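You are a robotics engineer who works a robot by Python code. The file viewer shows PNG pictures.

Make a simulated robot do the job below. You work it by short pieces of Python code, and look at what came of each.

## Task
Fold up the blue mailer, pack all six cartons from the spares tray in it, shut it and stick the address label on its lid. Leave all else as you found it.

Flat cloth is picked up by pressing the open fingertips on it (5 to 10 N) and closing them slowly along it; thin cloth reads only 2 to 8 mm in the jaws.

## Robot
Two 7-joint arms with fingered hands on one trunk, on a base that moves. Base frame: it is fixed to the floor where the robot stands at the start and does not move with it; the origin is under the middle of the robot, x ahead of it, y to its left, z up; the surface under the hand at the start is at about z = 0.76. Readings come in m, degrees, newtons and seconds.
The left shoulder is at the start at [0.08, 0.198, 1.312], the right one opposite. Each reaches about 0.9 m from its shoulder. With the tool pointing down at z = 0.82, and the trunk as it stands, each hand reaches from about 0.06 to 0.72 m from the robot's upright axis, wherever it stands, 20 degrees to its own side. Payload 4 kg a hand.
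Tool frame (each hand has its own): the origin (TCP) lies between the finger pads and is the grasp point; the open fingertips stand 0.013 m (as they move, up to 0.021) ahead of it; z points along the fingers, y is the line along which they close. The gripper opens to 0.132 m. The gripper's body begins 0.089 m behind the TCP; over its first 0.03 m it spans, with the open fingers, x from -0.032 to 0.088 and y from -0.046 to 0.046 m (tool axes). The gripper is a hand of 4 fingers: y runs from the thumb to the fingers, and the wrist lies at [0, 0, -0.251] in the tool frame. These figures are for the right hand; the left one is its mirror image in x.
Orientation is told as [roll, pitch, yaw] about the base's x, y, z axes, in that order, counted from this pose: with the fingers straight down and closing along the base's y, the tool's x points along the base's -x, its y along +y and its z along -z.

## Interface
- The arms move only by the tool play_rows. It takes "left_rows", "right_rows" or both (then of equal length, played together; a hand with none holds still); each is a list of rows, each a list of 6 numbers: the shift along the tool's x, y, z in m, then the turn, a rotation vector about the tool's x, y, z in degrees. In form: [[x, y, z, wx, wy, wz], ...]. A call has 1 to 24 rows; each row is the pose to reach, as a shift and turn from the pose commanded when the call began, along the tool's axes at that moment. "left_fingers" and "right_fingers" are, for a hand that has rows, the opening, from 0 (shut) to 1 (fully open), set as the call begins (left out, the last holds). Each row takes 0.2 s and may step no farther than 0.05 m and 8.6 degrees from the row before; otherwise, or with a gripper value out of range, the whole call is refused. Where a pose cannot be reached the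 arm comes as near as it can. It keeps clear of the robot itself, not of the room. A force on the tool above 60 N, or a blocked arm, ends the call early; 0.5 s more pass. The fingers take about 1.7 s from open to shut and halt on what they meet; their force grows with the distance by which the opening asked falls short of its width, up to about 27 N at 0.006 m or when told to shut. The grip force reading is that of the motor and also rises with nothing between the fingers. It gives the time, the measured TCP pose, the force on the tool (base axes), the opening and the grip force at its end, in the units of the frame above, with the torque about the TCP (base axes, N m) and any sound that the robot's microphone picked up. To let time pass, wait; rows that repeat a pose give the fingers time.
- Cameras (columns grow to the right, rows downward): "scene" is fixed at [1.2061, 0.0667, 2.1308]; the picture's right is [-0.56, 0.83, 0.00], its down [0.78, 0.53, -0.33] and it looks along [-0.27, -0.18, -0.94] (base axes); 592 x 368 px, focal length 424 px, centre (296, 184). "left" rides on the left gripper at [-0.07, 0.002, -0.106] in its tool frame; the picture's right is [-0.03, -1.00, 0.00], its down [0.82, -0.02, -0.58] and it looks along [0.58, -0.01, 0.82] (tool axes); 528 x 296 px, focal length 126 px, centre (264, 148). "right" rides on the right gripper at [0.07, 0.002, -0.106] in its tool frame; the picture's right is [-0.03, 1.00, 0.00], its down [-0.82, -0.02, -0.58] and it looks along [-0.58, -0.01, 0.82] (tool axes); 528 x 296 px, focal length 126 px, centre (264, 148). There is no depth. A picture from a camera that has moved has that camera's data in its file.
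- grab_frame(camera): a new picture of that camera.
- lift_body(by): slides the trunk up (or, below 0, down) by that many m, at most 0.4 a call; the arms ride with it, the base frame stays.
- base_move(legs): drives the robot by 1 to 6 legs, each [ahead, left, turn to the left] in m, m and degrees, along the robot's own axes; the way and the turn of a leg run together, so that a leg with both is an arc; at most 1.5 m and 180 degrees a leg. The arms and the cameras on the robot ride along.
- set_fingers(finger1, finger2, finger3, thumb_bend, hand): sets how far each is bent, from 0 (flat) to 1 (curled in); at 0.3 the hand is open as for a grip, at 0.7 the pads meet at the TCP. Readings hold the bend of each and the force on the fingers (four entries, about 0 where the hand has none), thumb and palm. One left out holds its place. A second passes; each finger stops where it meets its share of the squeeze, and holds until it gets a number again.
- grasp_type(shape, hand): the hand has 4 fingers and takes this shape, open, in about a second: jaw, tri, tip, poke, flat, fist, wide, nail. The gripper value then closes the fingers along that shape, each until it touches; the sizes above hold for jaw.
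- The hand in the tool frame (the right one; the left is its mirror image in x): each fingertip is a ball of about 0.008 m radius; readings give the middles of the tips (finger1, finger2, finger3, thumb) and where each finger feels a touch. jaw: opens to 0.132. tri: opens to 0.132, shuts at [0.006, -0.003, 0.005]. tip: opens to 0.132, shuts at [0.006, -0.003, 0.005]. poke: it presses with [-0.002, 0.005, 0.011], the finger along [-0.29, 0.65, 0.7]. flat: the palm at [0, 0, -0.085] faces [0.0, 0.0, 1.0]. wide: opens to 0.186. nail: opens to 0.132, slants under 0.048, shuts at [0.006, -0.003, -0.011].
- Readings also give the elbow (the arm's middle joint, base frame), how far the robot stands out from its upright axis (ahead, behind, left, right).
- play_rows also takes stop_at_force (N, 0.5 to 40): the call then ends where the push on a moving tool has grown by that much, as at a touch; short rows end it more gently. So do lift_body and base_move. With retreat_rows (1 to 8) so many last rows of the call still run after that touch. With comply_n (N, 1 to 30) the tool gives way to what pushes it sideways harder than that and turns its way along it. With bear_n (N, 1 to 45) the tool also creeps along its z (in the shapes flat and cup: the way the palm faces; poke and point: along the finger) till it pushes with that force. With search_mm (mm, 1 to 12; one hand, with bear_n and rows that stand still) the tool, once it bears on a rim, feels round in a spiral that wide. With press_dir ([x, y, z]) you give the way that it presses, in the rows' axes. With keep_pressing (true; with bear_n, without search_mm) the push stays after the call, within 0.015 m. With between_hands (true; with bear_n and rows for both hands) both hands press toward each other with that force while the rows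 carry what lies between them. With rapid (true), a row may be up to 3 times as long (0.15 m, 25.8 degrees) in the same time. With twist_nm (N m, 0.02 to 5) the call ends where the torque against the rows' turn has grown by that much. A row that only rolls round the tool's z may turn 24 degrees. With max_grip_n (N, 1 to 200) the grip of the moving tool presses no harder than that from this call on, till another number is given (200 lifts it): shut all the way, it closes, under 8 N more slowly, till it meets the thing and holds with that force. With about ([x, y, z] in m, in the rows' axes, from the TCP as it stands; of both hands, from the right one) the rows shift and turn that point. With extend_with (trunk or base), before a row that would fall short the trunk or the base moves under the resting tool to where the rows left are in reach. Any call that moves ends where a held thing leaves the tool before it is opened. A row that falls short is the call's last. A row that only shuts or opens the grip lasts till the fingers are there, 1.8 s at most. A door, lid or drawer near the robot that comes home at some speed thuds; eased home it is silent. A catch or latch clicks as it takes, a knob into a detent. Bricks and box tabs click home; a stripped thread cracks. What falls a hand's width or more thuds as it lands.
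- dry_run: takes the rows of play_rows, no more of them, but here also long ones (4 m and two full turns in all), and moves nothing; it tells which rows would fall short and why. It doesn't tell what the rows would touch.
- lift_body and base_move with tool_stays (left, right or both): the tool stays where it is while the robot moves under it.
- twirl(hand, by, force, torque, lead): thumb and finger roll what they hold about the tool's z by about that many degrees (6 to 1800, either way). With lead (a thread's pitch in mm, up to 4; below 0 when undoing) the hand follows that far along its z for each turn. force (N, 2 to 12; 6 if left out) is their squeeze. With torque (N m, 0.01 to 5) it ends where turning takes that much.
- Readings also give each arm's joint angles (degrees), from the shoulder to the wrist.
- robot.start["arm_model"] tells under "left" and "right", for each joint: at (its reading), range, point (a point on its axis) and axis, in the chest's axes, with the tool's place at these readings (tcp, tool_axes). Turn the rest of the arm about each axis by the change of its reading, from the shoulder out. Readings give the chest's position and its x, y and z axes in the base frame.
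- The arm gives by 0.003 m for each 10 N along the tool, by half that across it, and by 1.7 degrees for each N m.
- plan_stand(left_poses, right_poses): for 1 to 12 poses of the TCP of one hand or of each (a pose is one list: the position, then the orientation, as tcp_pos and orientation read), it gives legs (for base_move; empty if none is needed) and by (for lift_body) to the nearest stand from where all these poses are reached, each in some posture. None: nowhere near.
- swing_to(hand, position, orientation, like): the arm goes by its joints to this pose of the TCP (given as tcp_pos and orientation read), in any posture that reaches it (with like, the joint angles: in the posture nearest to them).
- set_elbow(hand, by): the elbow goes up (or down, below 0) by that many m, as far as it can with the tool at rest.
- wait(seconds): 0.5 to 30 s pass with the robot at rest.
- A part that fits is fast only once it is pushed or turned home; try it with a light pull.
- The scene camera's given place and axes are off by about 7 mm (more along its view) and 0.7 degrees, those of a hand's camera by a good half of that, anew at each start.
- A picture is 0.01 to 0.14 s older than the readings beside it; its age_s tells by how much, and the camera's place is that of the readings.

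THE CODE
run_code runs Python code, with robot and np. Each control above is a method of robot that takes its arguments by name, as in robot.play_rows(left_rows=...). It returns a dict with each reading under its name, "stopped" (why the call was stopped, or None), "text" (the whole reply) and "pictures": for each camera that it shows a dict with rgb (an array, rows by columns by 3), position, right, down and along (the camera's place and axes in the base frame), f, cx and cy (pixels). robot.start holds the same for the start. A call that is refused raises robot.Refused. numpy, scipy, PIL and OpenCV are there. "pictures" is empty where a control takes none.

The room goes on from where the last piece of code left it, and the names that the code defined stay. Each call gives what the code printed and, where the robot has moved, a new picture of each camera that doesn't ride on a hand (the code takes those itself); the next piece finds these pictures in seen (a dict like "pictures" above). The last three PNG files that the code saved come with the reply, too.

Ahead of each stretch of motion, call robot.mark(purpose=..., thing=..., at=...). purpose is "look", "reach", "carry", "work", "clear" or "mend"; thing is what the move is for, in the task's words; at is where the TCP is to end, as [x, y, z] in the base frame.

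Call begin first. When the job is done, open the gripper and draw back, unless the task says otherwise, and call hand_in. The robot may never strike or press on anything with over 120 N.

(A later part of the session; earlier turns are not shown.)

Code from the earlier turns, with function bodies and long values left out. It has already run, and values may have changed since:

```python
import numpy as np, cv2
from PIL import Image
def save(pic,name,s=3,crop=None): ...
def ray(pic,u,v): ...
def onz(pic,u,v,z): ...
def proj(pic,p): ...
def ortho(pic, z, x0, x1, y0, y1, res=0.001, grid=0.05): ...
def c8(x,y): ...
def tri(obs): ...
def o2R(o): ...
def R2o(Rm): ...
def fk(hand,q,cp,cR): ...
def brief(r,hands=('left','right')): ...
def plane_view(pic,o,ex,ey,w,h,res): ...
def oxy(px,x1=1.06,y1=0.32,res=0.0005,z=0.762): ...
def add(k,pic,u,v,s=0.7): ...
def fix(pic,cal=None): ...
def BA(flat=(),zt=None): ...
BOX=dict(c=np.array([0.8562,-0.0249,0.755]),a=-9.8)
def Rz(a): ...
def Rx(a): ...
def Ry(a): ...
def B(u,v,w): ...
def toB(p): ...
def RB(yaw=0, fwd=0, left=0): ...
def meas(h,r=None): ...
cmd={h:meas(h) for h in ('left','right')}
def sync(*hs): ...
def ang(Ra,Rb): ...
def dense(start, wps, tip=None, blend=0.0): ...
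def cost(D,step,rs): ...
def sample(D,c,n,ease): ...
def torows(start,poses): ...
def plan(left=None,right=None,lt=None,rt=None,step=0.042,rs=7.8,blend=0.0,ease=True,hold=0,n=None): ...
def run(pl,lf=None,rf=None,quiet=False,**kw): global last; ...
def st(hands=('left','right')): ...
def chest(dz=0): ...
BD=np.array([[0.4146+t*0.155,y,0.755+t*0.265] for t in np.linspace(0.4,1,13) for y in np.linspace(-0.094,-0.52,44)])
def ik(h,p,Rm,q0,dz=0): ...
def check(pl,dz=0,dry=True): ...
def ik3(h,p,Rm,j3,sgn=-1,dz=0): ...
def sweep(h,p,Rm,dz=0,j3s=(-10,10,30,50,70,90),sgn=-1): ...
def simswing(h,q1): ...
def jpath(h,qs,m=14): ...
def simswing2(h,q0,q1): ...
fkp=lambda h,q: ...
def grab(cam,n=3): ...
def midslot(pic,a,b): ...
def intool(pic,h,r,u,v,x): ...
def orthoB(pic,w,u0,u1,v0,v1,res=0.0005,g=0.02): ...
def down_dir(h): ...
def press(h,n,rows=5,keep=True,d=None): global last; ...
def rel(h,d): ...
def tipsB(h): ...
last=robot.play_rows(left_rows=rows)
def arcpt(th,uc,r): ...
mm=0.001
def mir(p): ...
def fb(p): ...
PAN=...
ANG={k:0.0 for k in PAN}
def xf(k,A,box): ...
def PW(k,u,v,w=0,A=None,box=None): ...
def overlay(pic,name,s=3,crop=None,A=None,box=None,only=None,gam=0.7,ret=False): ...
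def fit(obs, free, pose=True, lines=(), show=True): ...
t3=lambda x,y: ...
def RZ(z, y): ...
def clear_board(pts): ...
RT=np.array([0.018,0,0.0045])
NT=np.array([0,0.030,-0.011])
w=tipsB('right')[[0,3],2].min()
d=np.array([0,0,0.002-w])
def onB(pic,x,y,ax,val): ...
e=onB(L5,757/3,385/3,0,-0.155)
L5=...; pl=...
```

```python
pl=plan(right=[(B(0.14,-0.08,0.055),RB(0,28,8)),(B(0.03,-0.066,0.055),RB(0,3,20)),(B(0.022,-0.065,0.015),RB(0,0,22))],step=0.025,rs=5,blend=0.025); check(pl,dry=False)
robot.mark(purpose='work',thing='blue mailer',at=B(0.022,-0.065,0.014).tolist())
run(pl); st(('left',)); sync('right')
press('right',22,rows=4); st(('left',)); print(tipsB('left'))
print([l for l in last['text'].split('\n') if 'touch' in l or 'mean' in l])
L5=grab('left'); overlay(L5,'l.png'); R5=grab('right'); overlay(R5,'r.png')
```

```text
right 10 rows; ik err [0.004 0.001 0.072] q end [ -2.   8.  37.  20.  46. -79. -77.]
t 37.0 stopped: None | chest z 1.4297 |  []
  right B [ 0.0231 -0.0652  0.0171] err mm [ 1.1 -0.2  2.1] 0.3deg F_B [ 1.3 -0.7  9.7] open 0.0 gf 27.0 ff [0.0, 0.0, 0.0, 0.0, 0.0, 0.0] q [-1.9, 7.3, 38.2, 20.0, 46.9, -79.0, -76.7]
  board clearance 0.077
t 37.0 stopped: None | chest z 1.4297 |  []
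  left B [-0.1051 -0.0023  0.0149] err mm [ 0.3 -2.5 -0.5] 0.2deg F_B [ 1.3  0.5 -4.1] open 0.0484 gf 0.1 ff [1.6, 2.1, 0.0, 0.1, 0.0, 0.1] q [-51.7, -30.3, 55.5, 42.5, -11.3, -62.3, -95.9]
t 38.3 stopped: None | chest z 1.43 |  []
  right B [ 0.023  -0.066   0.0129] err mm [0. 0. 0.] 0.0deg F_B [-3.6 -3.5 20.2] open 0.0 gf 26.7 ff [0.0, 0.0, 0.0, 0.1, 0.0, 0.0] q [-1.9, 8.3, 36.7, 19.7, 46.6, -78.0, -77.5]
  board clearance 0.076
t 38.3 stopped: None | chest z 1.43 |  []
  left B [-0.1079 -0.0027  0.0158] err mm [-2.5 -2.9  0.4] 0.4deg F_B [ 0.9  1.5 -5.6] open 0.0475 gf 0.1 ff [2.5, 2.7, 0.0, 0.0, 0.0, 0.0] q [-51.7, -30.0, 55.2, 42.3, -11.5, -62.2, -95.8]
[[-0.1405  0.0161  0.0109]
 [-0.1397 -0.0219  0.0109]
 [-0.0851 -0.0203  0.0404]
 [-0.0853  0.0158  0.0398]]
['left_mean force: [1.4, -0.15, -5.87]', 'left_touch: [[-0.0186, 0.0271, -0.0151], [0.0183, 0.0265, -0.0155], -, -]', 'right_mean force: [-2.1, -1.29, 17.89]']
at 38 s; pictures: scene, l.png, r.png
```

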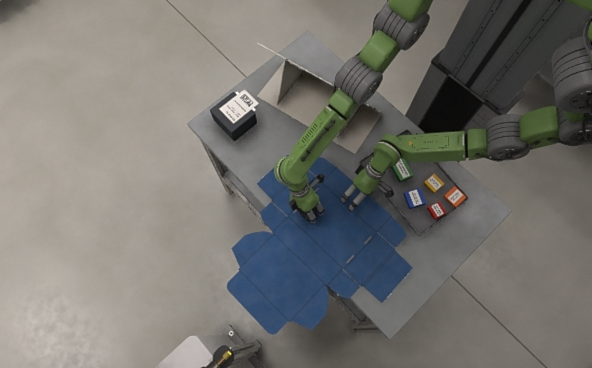

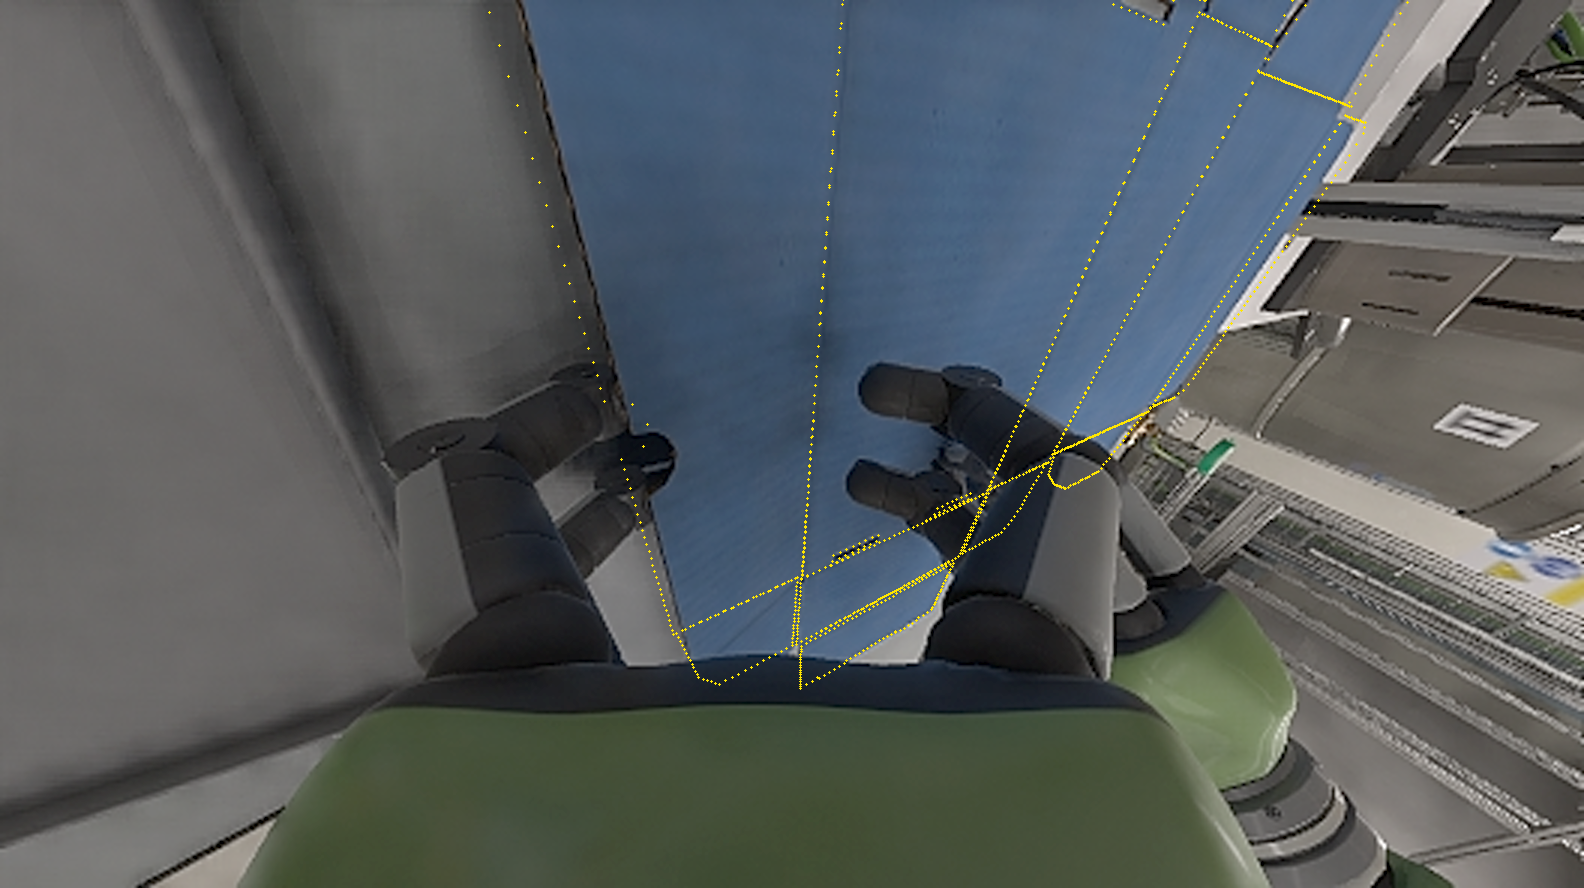

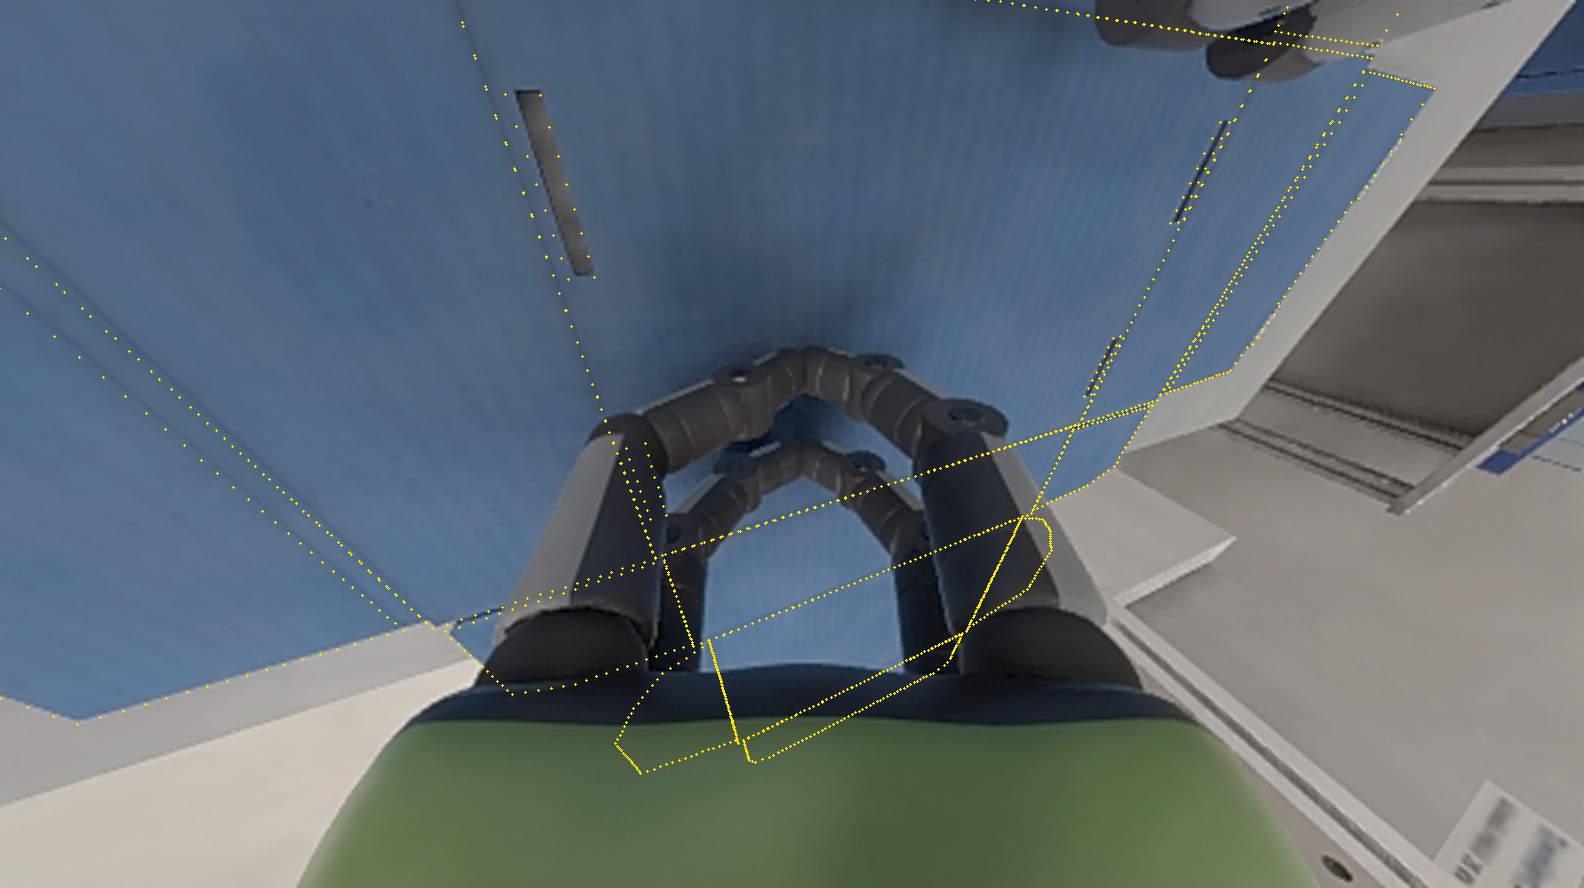

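```python
def arcF(th,r=0.058,v=-0.002,off=0.010):
    t=np.radians(th); return B(-0.0815-r*np.cos(t)-off*np.sin(t),v,r*np.sin(t)-off*np.cos(t))
Rm=cmd['left'][1]
pl=plan(left=[(arcF(th),Rm) for th in np.arange(28,121,4)],lt=NT,step=0.011); check(pl,dry=False)
robot.mark(purpose='work',thing='blue mailer',at=pl['left'][-1][0].tolist())
run(pl); st(('right',)); print(tipsB('left'))
print([l for l in last['text'].split('\n') if 'touch' in l or 'mean' in l])
ANG['F']=118
L5=grab('left'); overlay(L5,'l.png',only=['base','F','eFL','eFR']); S5=grab('scene'); overlay(S5,'s.png',6,(215,140,430,345))
```

```text
left 11 rows; ik err [0.    0.    0.069] q end [ -41.  -24.   58.   40.   -5.  -65. -110.]
t 41.0 stopped: None | chest z 1.429 |  []
  left B [-0.0325 -0.0063  0.064 ] err mm [-2.9 -4.4  4.4] 0.2deg F_B [-4.1 -0.  -0.3] open 0.0469 gf 0.1 ff [0.8, 3.1, 0.0, 0.0, 0.0, 0.0] q [-41.7, -24.4, 58.9, 40.9, -4.6, -65.7, -109.6]
t 41.0 stopped: None | chest z 1.429 |  []
  right B [ 0.0243 -0.0648  0.0123] err mm [ 1.2  1.1 -0.6] 0.5deg F_B [-1.  -2.7 20.1] open 0.0 gf 27.0 ff [0.1, 0.0, 0.0, 0.0, 0.0, 0.0] q [-1.9, 8.6, 36.2, 19.7, 46.5, -77.4, -77.8]
  board clearance 0.075
[[-0.0628  0.0109  0.0612]
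 [-0.064  -0.0241  0.0612]
 [-0.0097 -0.0238  0.0886]
 [-0.0097  0.0123  0.0879]]
['left_touch: [[-0.0133, 0.0238, -0.0043], [0.0241, 0.0246, -0.0025], -, -]']
at 41 s; pictures: scene, l.png, s.png
```

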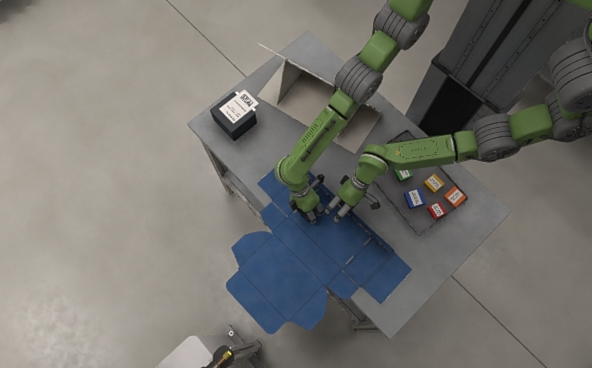

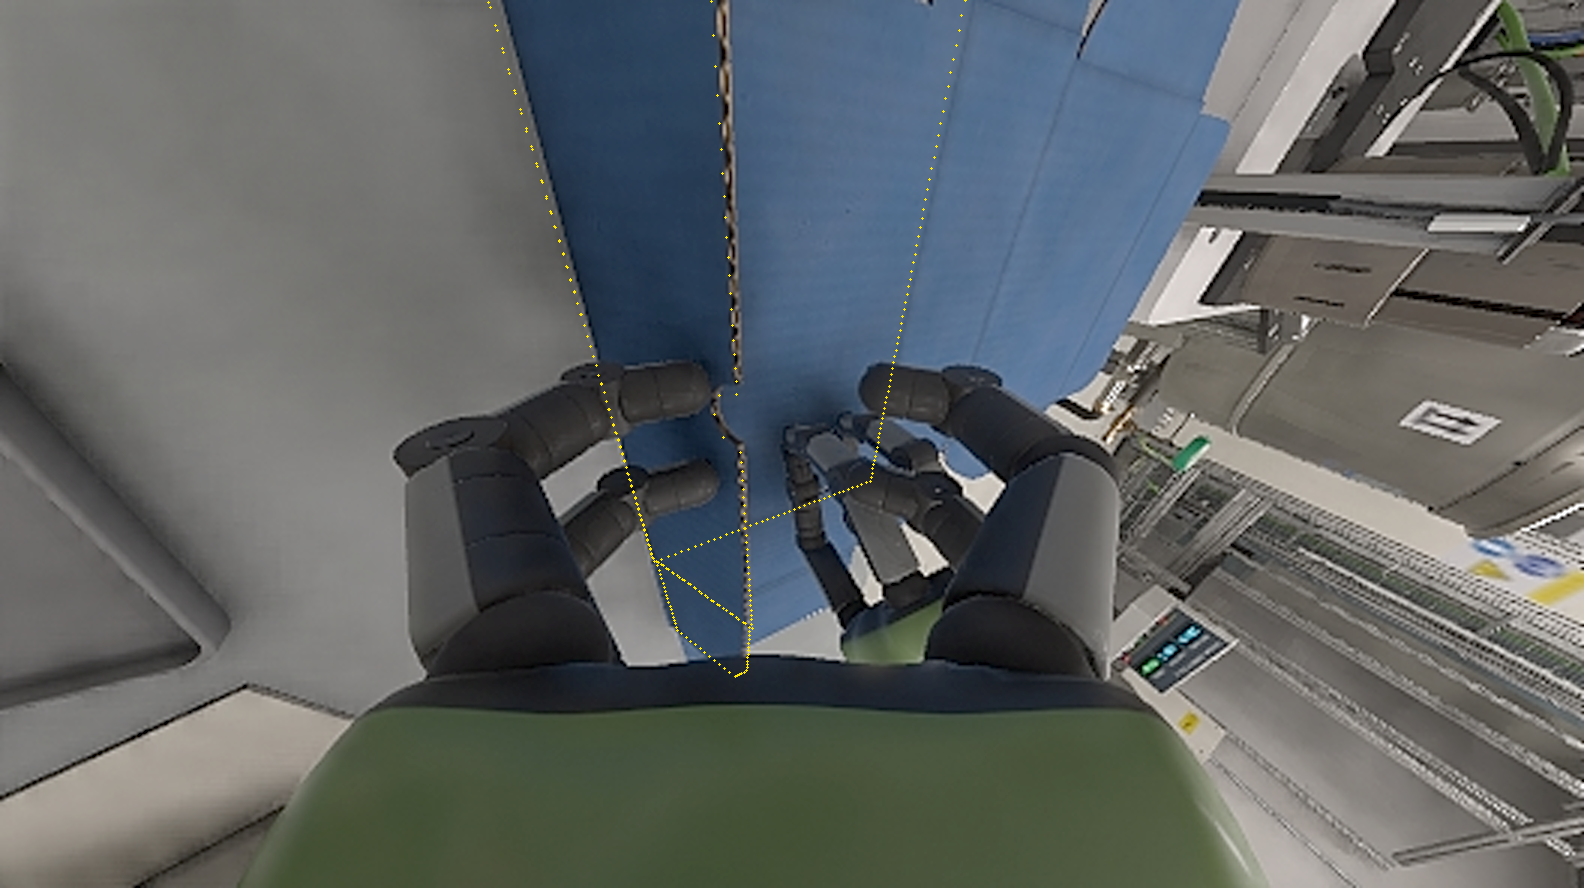

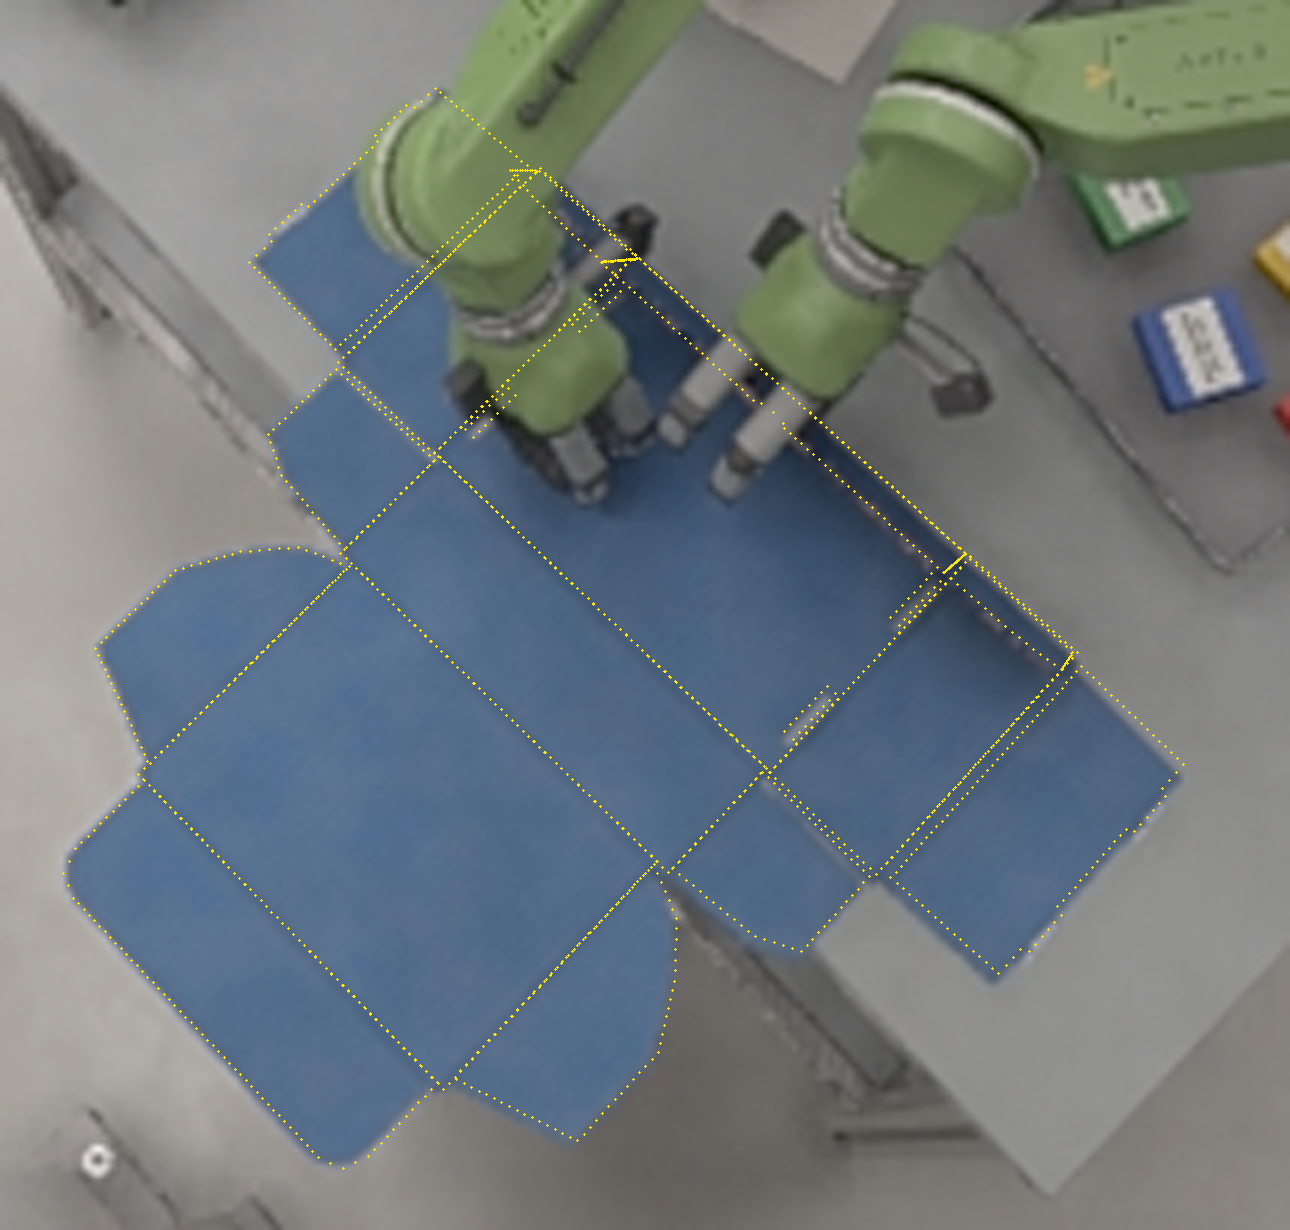

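```python
fit([],['F'],lines=[(L5,t3(725,5),'F',(-156.5,0),(-156.5,50)),(L5,t3(737,360),'F',(-156.5,0),(-156.5,50)),(L5,t3(745,600),'F',(-156.5,0),(-156.5,50)),(L5,t3(968,5),'base',(81.5,0),(81.5,50))]+[],pose=False) if 0 else None
S=lambda x,y:(215+x/6,140+y/6)
fit([(S5,S(1179,776),'CL',-75.5,281),(S5,S(993,983),'CL',75.5,281),(S5,S(254,262),'CR',75.5,-281),(S5,S(96,648),'dR',288,-181),(S5,S(573,1143),'dL',288,181)],['F'],lines=[(L5,t3(725,5),'F',(-156.5,0),(-156.5,50)),(L5,t3(737,360),'F',(-156.5,0),(-156.5,50)),(L5,t3(745,600),'F',(-156.5,0),(-156.5,50)),(L5,t3(968,5),'base',(81.5,0),(81.5,50))])
thmax=ANG['F']
pl=plan(left=[(arcF(th),Rm) for th in np.arange(114,73,-4)],lt=NT,step=0.012)
run(pl); print(tipsB('left'))
ANG['F']=90
L5=grab('left'); overlay(L5,'l.png',only=['base','F','eFL','eFR']); S5=grab('scene'); overlay(S5,'s.png',6,(215,140,430,345))
```

```text
box [ 0.8659 -0.0285  0.7615] -11.42 {'F': np.float64(117.8)} res [ 0.6  0.1  0.2  0.1  0.3 -0.3 -0.  -0.8 -0.5  0.1  0.7 -0.4 -1.2 -0.5]
t 43.2 stopped: None | chest z 1.4305 |  []
  left B [-0.0742 -0.0038  0.0591] err mm [ 1.2 -2.5  1.7] 0.1deg F_B [-0.6  0.6 -0.3] open 0.0473 gf 0.0 ff [0.0, 0.0, 0.0, 0.1, 0.1, 0.1] q [-46.4, -32.1, 61.3, 45.3, -6.1, -67.1, -103.5]
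[[-0.1073  0.0141  0.0547]
 [-0.1054 -0.0226  0.054 ]
 [-0.0511 -0.0209  0.0836]
 [-0.0518  0.0151  0.0829]]
at 43 s; pictures: scene, l.png, s.png
```

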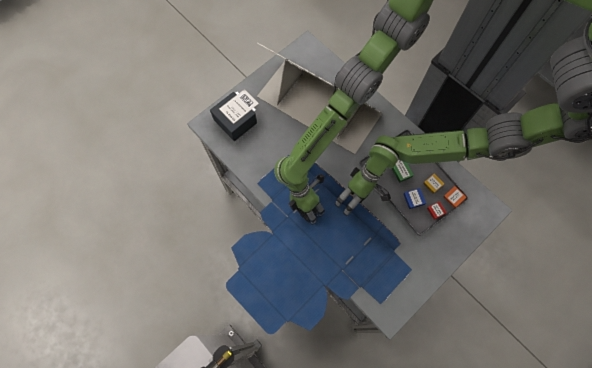

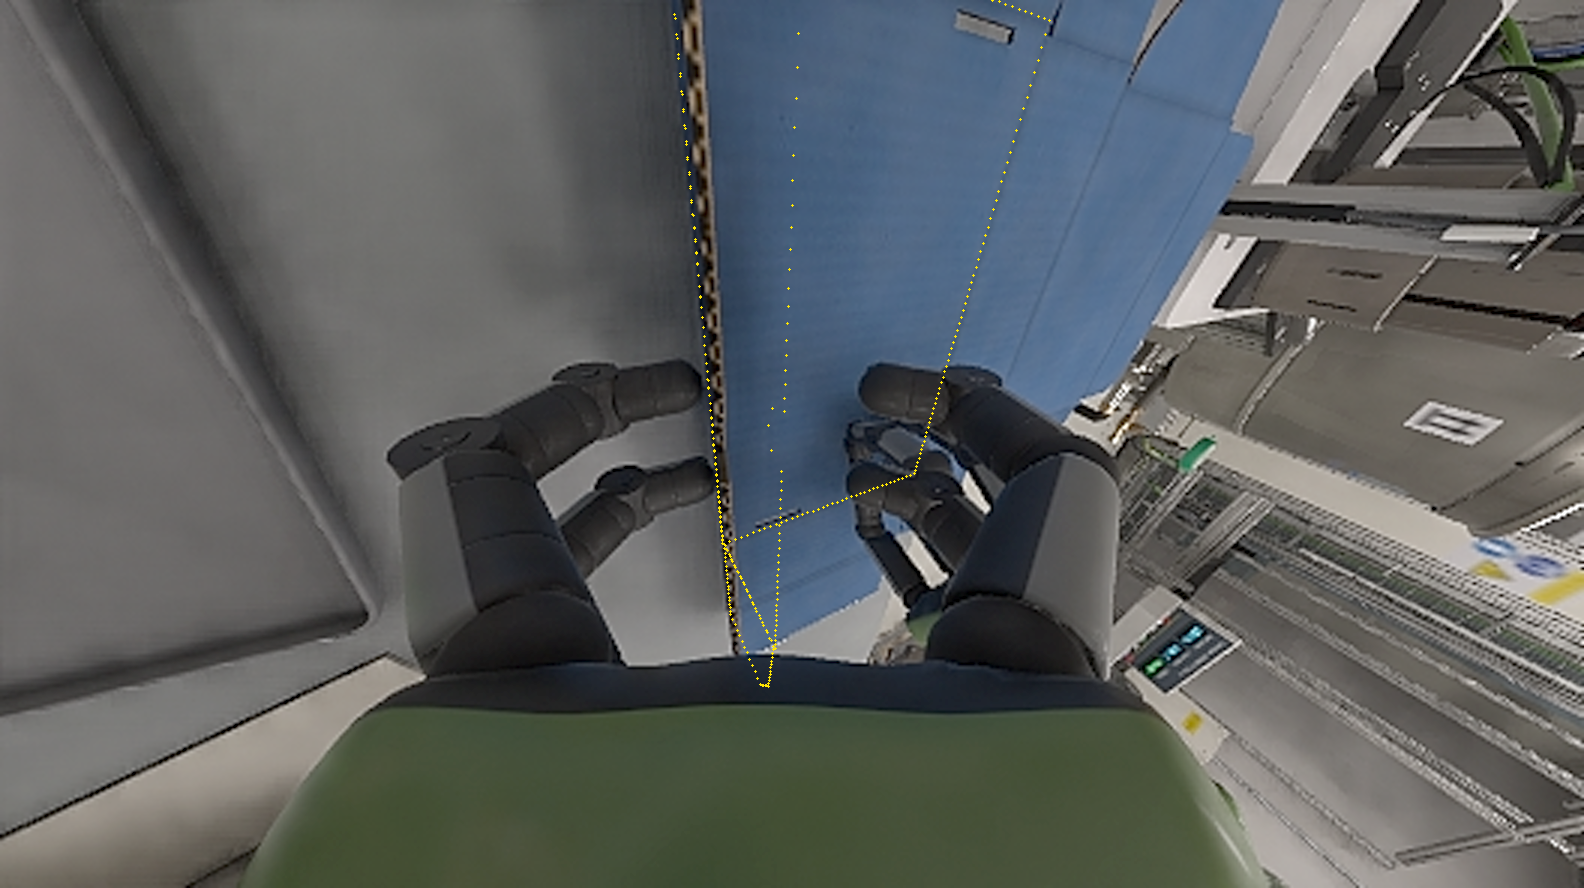

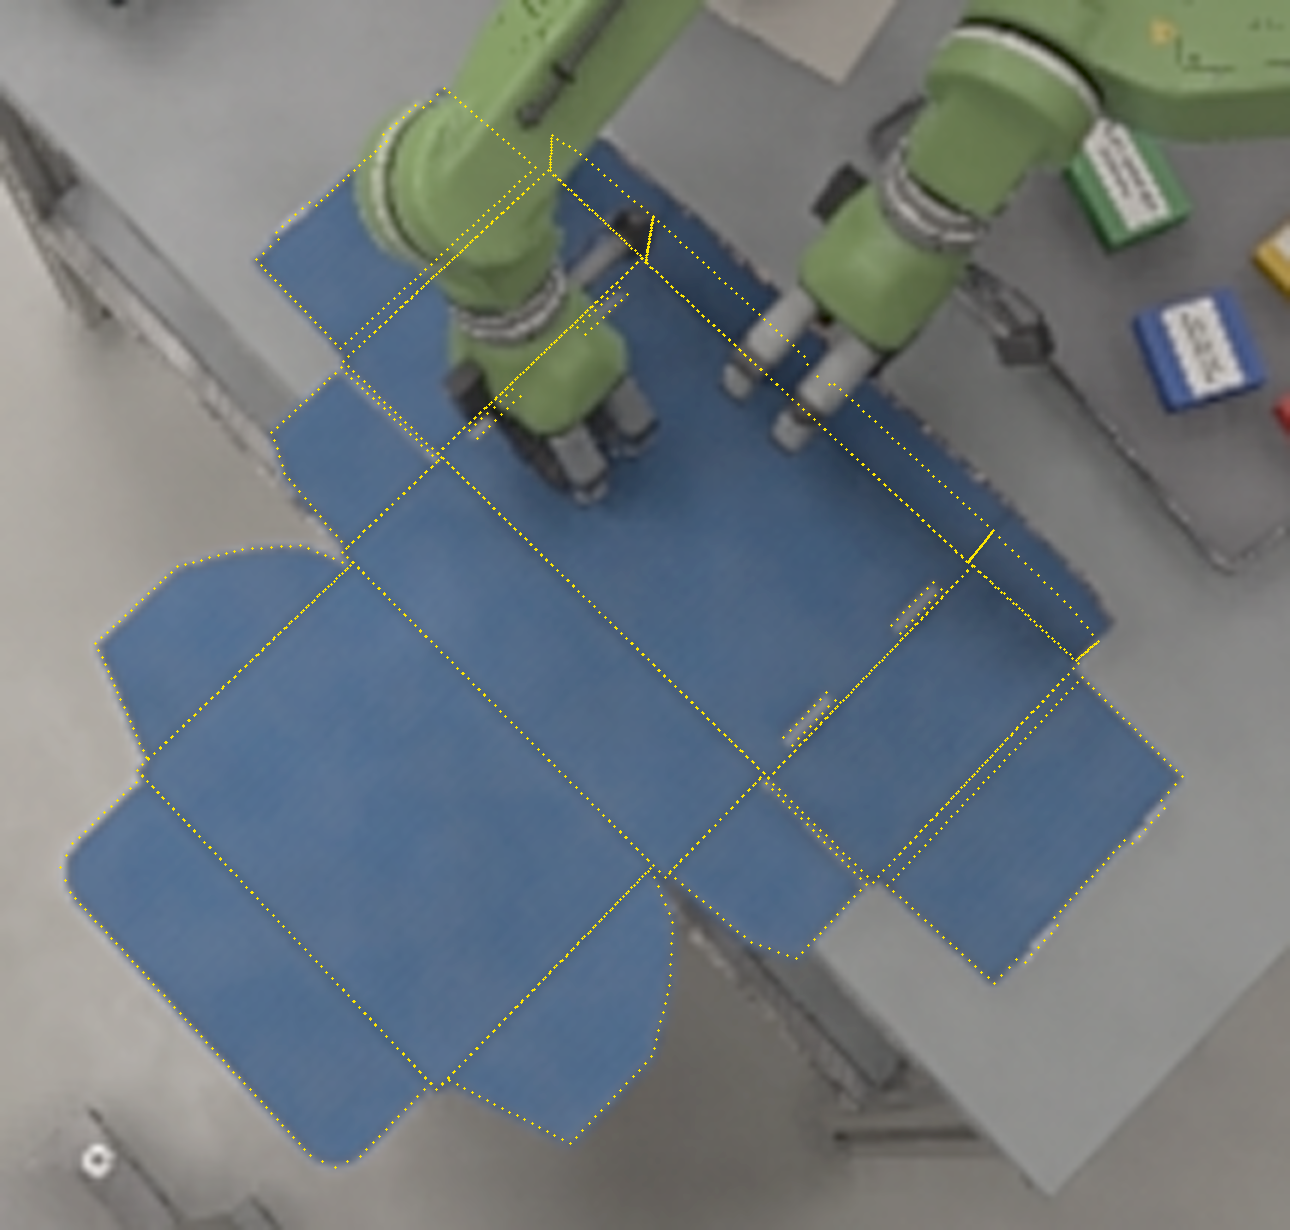

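```python
fit([(S5,S(1112,622),'eFL',-139,200)],['F'],pose=False,lines=[(L5,t3(701,5),'F',(-156.5,0),(-156.5,50)),(L5,t3(722,330),'F',(-156.5,0),(-156.5,50)),(L5,t3(738,620),'F',(-156.5,0),(-156.5,50))])
sync('left')
pl=plan(left=[(arcF(th,r=0.056,v=0.007),Rm) for th in np.arange(84,137,4)],lt=NT,step=0.012)
run(pl); print(tipsB('left'))
ANG['F']=133
L6=grab('left'); overlay(L6,'l0.png',only=['base','F','eFL','eFR'])
sync('left')
pl=plan(left=[(arcF(th,r=0.058,v=0.007),Rm) for th in np.arange(128,77,-4)],lt=NT,step=0.014)
run(pl); print(tipsB('left'))
ANG['F']=90
L5=grab('left'); overlay(L5,'l.png',only=['base','F','eFL','eFR']); S5=grab('scene'); overlay(S5,'s.png',6,(215,140,430,345))
```

```text
box [ 0.8659 -0.0285  0.7615] -11.42 {'F': np.float64(77.3)} res [ 0.3  0.5  0.1  0.2 -0.6]
t 45.1 stopped: None | chest z 1.4293 |  []
  left B [-0.0192  0.0085  0.0498] err mm [-2.7  0.8 -0.7] 0.4deg F_B [-6.9 -0.6  2. ] open 0.0476 gf 0.0 ff [1.3, 4.4, 0.0, 0.0, 0.0, 0.1] q [-38.0, -22.0, 56.3, 39.1, -4.4, -62.4, -114.1]
[[-0.0522  0.0267  0.0456]
 [-0.0521 -0.0106  0.0458]
 [ 0.004  -0.0088  0.0742]
 [ 0.0035  0.0273  0.0735]]
t 46.6 stopped: None | chest z 1.4298 |  []
  left B [-0.068   0.0079  0.0593] err mm [ 1.7  0.3 -0.5] 0.3deg F_B [ 0.2 -0.2  0.2] open 0.047 gf 0.1 ff [0.0, 0.0, 0.0, 0.0, 0.0, 0.1] q [-44.0, -32.9, 61.5, 45.9, -5.5, -66.1, -106.7]
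[[-0.1011  0.0261  0.055 ]
 [-0.0986 -0.01    0.0532]
 [-0.0449 -0.0094  0.0837]
 [-0.0455  0.0267  0.0832]]
at 47 s; pictures: scene, l0.png, l.png, s.png
```

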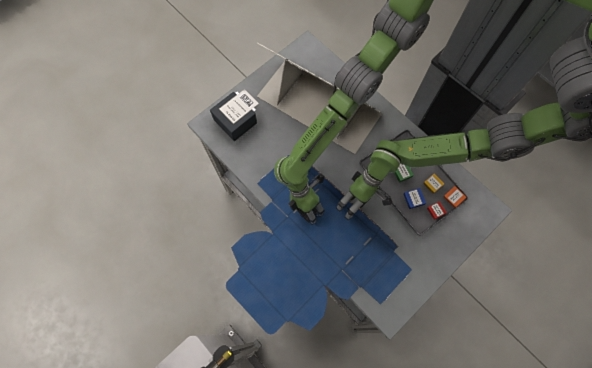

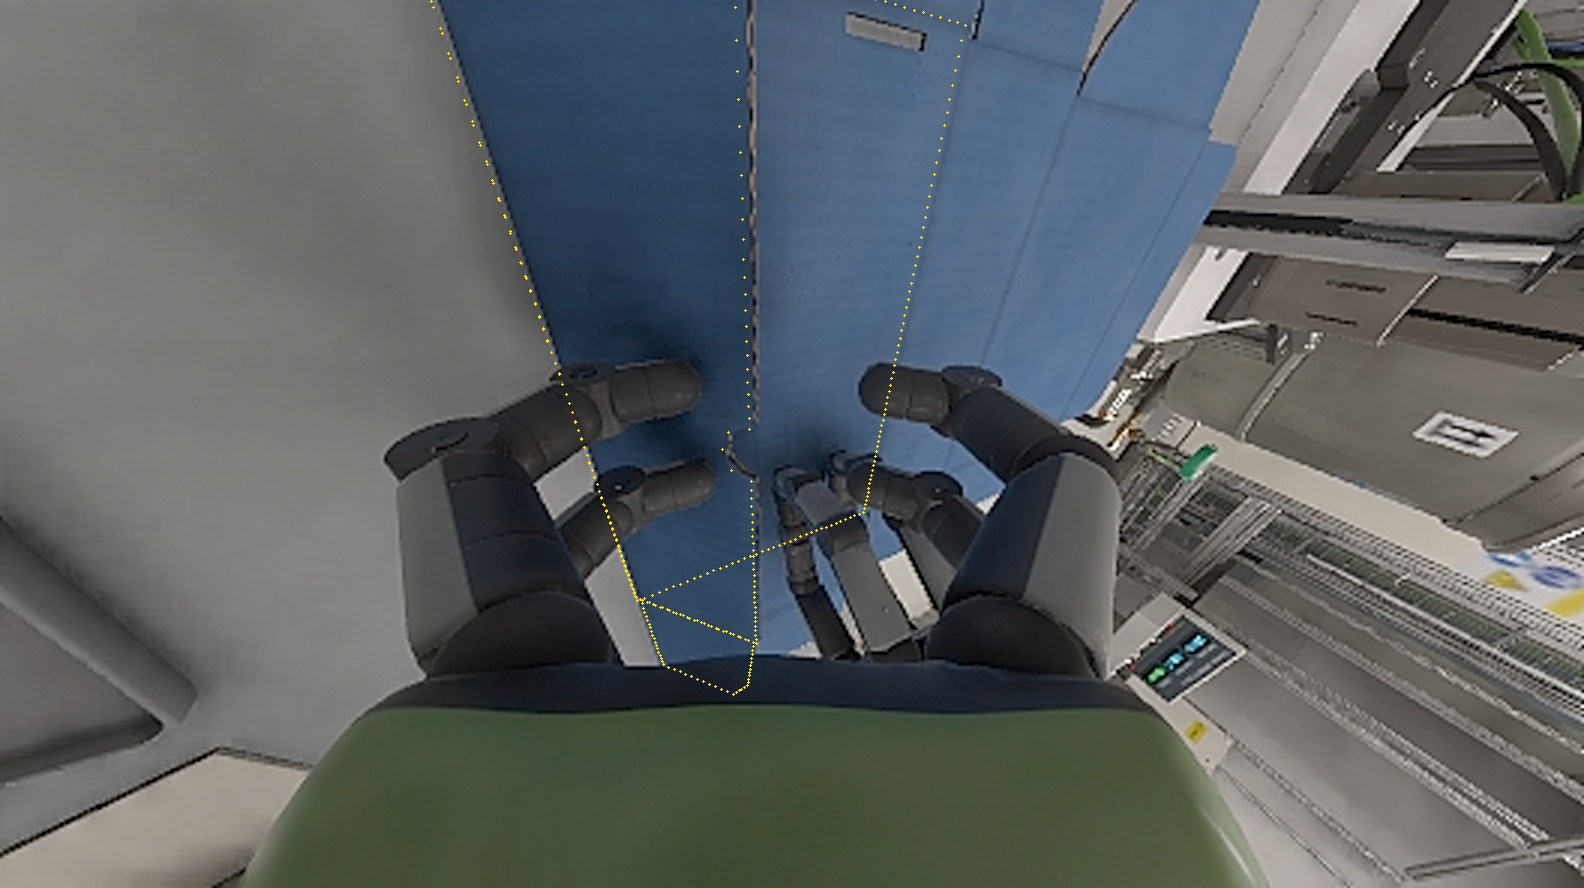

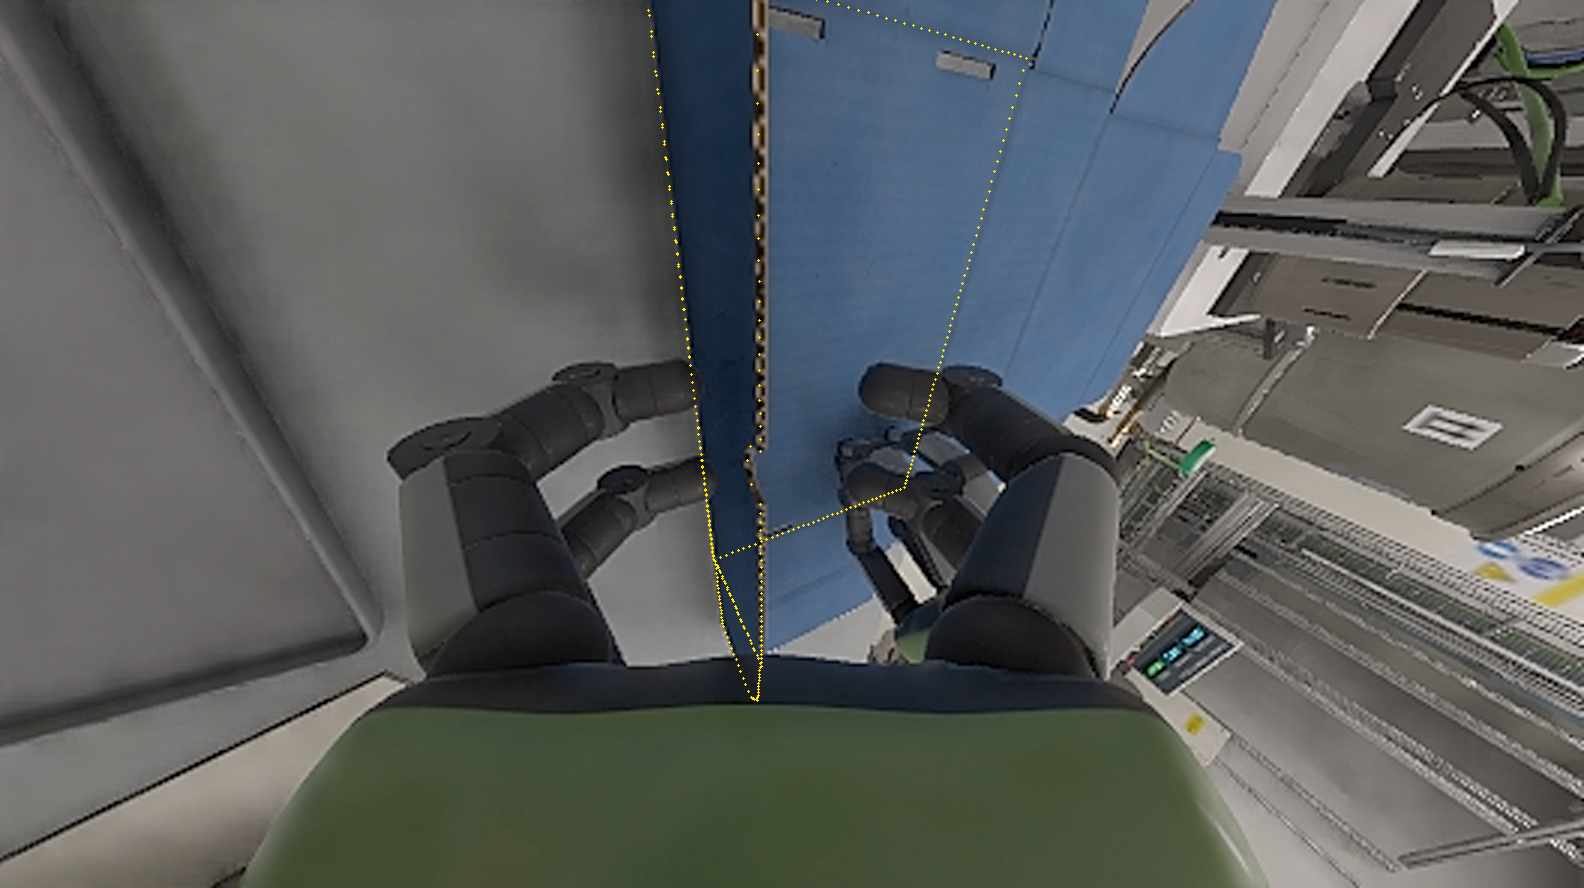

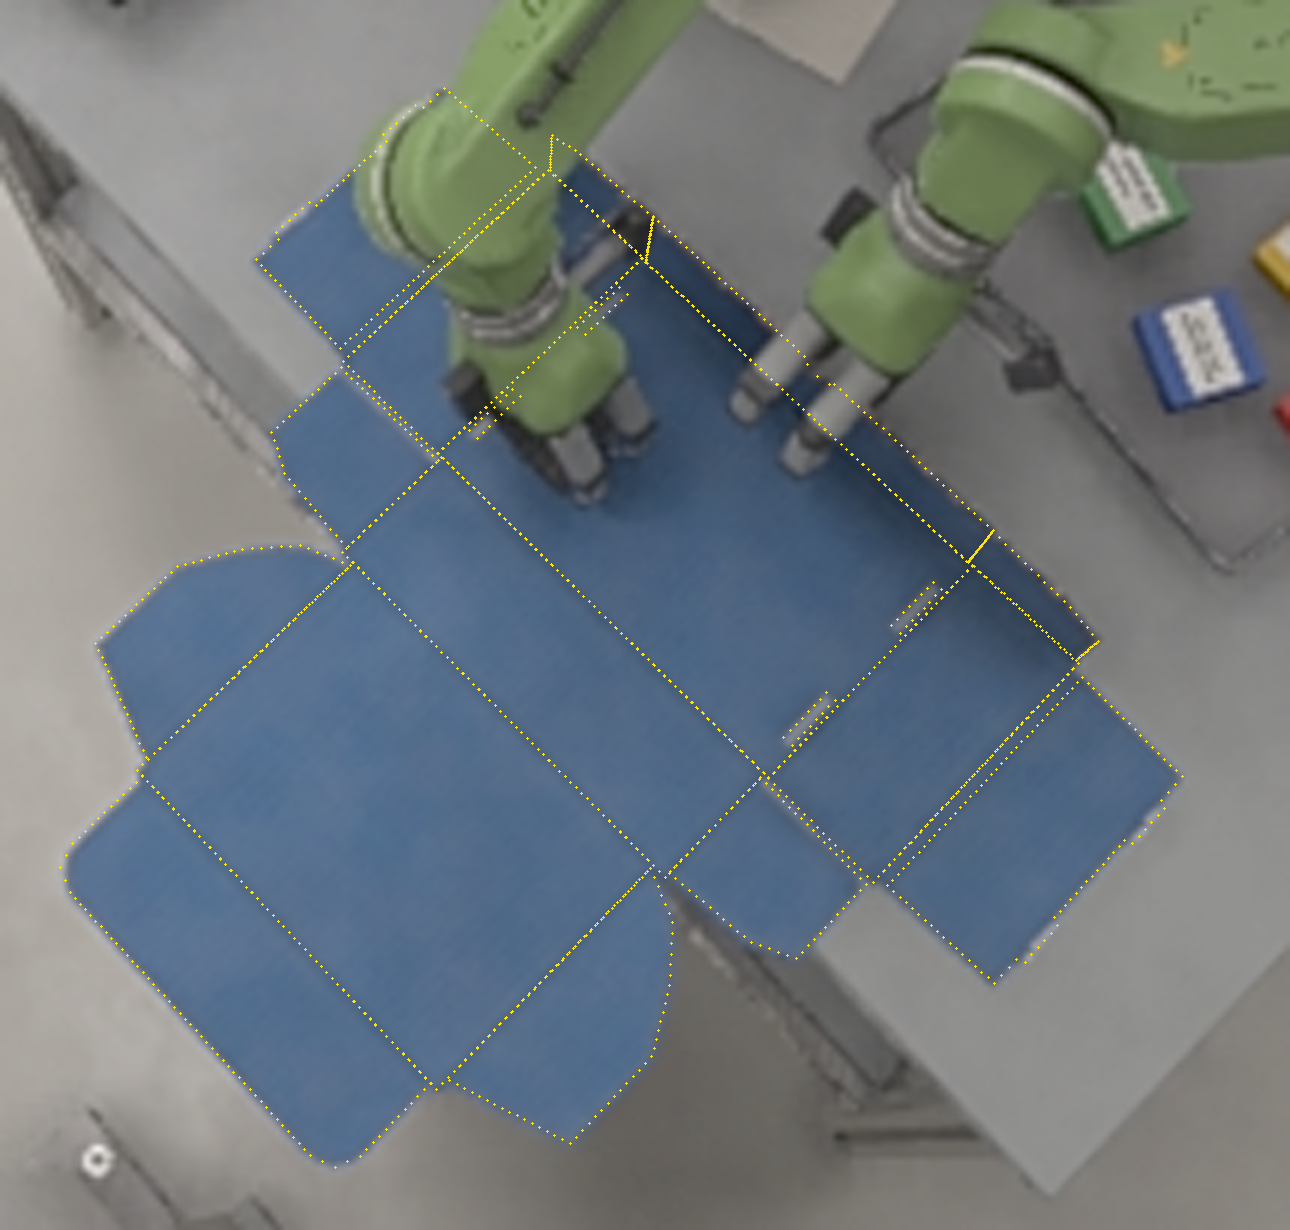

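```python
ANG['F']=90.3
def finger_chain(tip,shape):
    y,z=abs(tip[1]),tip[2]; M=np.array([0.031,-0.087])
    a=np.radians(58) if (shape=='nail' and z<-0.003) else np.radians(np.interp(y,[0.005,0.03,0.074,0.1],[44,27,0,-25]))
    D=np.array([y+0.0225*np.sin(a),z-0.0225*np.cos(a)]); d=D-M; L=min(np.linalg.norm(d),0.0779)
    ca=(0.044**2+L*L-0.034**2)/(2*0.044*L); th=np.arctan2(d[0],d[1])+np.arccos(np.clip(ca,-1,1))
    Pp=M+0.044*np.array([np.sin(th),np.cos(th)]); return M,Pp,D,np.array([y,z])
def hand_spheres(h,half,shape='jaw',halves=None):
    # half: distance of the fingertip middles from the axis; returns centres (tool), radii, names
    C=[];Rr=[];N=[]; sx=1 if h=='right' else -1
    for i,(x,s) in enumerate(((0.018*sx,1),(-0.018*sx,1),(-0.018*sx,-1),(0.018*sx,-1))):
        hf=halves[i] if halves else half
        ch=finger_chain((0,hf,-0.011 if shape=='nail' and hf<0.034 else 0.005),shape); rad=(0.014,0.0125,0.0098,0.0085)
        for j in range(3):
            for t in np.linspace(0,1,5)[(j>0):]:
                q=ch[j]*(1-t)+ch[j+1]*t; C.append([x,s*q[0],q[1]]); Rr.append(rad[j]*(1-t)+rad[j+1]*t); N.append('f%d.%s'%(i+1,'tip' if (j==2 and t>0.7) else 'pmd'[j]))
    for x in (-0.018,0,0.018):
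        for y in (-0.028,-0.014,0,0.014,0.028):
            for z in (-0.102,-0.122): C.append([x,y,z]); Rr.append(0.018); N.append('palm')
    for z,r in ((-0.15,0.04),(-0.175,0.04),(-0.21,0.052),(-0.251,0.06)): C.append([0,0,z]); Rr.append(r); N.append('wrist')
    C+=[[0.074*sx,0,-0.108],[0.055*sx,0,-0.122],[-0.043*sx,0,-0.135]]; Rr+=[0.018,0.012,0.016]; N+=['cam','cam','cube']
    return np.array(C),np.array(Rr),np.array(N)
def poly_dist(Q,poly):
    poly=np.array(poly,float)*mm; a=poly; b=np.roll(poly,-1,0); d=b-a
    t=np.clip(((Q[:,None,:2]-a)*d).sum(-1)/(d*d).sum(-1),0,1); e=np.linalg.norm(Q[:,None,:2]-a-t[...,None]*d,axis=-1).min(1)
    x,y=Q[:,0:1],Q[:,1:2]; ins=(((a[:,1]>y)!=(b[:,1]>y))&(x<a[:,0]+(y-a[:,1])*d[:,0]/(d[:,1]+1e-12))).sum(1)%2==1
    return np.hypot(np.where(ins,0,e),Q[:,2]+0.0012)-0.0013
TABLE_O=np.array([0.4875,0.4500]); TA=np.radians(-13.1)
def table_dist(Wp):
    q=(Wp[:,:2]-TABLE_O)@np.array([[np.cos(TA),-np.sin(TA)],[np.sin(TA),np.cos(TA)]])
    e=np.stack([np.maximum(np.maximum(-q[:,0],q[:,0]-0.598),0),np.maximum(np.maximum(q[:,1],-1-q[:,1]),0)],1)
    return np.where(np.linalg.norm(e,axis=1)>0,np.hypot(np.linalg.norm(e,axis=1),np.maximum(Wp[:,2]-0.7595,0)),Wp[:,2]-0.7595)
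def hits(pose,HS,A=None,box=None,lim=0.006,skip=()):
    p,Rm=pose; C,Rr,N=HS; Wp=p+C@Rm.T; out={}
    for k in list(PAN)+['table']:
        if k[0]=='s' or k in skip: continue
        if k=='table': d=table_dist(Wp)-Rr
        else:
            Rk,t=xf(k,A or ANG,box or BOX); d=poly_dist((Wp-t)@Rk,PAN[k][2])-Rr
        for i in np.where(d<lim)[0]: out[k+'/'+N[i]]=min(out.get(k+'/'+N[i],99),round(d[i]*1000,1))
    return out
def hh(poseL,HL,poseR,HR):
    a=poseL[0]+HL[0]@poseL[1].T; b=poseR[0]+HR[0]@poseR[1].T; d=np.linalg.norm(a[:,None]-b,axis=-1)-HL[1][:,None]-HR[1]; i,j=np.unravel_index(d.argmin(),d.shape); return round(d.min()*1000,1),HL[2][i],HR[2][j]
def tp(tipW,Rm,tip): return np.array(tipW)-Rm@np.array(tip),Rm
HLn=hand_spheres('left',0.0315,'nail'); HRc=hand_spheres('right',0.005)
# check the model against the last picture of the left hand
im=overlay(L5,None,only=[],ret=True); p,Rm_=meas('left')
for c,r in zip(*HLn[:2]):
    w=p+Rm_@c; a=(w-L5['position'])@L5['along']
    if a>0.03 and c[2]>-0.09: x,y=proj(L5,w)*3; cv2.circle(im,(int(x),int(y)),int(3*L5['f']*r/a),(0,255,0),1)
Image.fromarray(im).save('l.png')
# right elbow as the trunk sinks
for j3 in (36,46):
    q,_=ik3('right',*meas('right'),j3); print('start',q.round(0))
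    for dz in (-0.02,-0.04,-0.06,-0.085):
        q,_,_=ik('right',*meas('right'),q,dz); print('  ',dz,q.round(0),'%.3f'%clear_board(fk('right',q,*chest(dz))[0]))
sweep('right',*meas('right'),-0.085,j3s=(60,70,75,80))
print('dust flap edge of table',toB([*(TABLE_O+0.598*np.array([np.cos(TA),np.sin(TA)])-0.2*np.array([-np.sin(TA),np.cos(TA)])),0.76]))
```

```text
start [ -2.   9.  36.  18.  46. -77. -79.]
   -0.02 [ -2.   5.  42.  20.  47. -81. -76.] 0.065
   -0.04 [ -2.   1.  48.  21.  48. -85. -73.] 0.052
   -0.06 [ -2.  -2.  53.  22.  49. -88. -70.] 0.039
   -0.085 [ -2.  -5.  59.  24.  51. -92. -67.] 0.022
start [ -2.  10.  46.   2.  45. -69. -84.]
   -0.02 [ -2.   7.  52.   2.  46. -73. -81.] 0.090
   -0.04 [ -2.   3.  58.   2.  46. -76. -79.] 0.079
   -0.06 [ -2.  -0.  64.   2.  47. -79. -77.] 0.069
   -0.085 [ -2.  -4.  71.   2.  48. -83. -74.] 0.057
   [ -2.  -5.  60.  22.  50. -92. -67.] elbow [ 0.572 -0.144  1.11 ] clear 0.024
   [ -2.  -4.  70.   5.  48. -84. -73.] elbow [ 0.585 -0.146  1.142] clear 0.053
dust flap edge of table [ 0.1262  0.1766 -0.0015]
at 47 s; pictures: l.png
```

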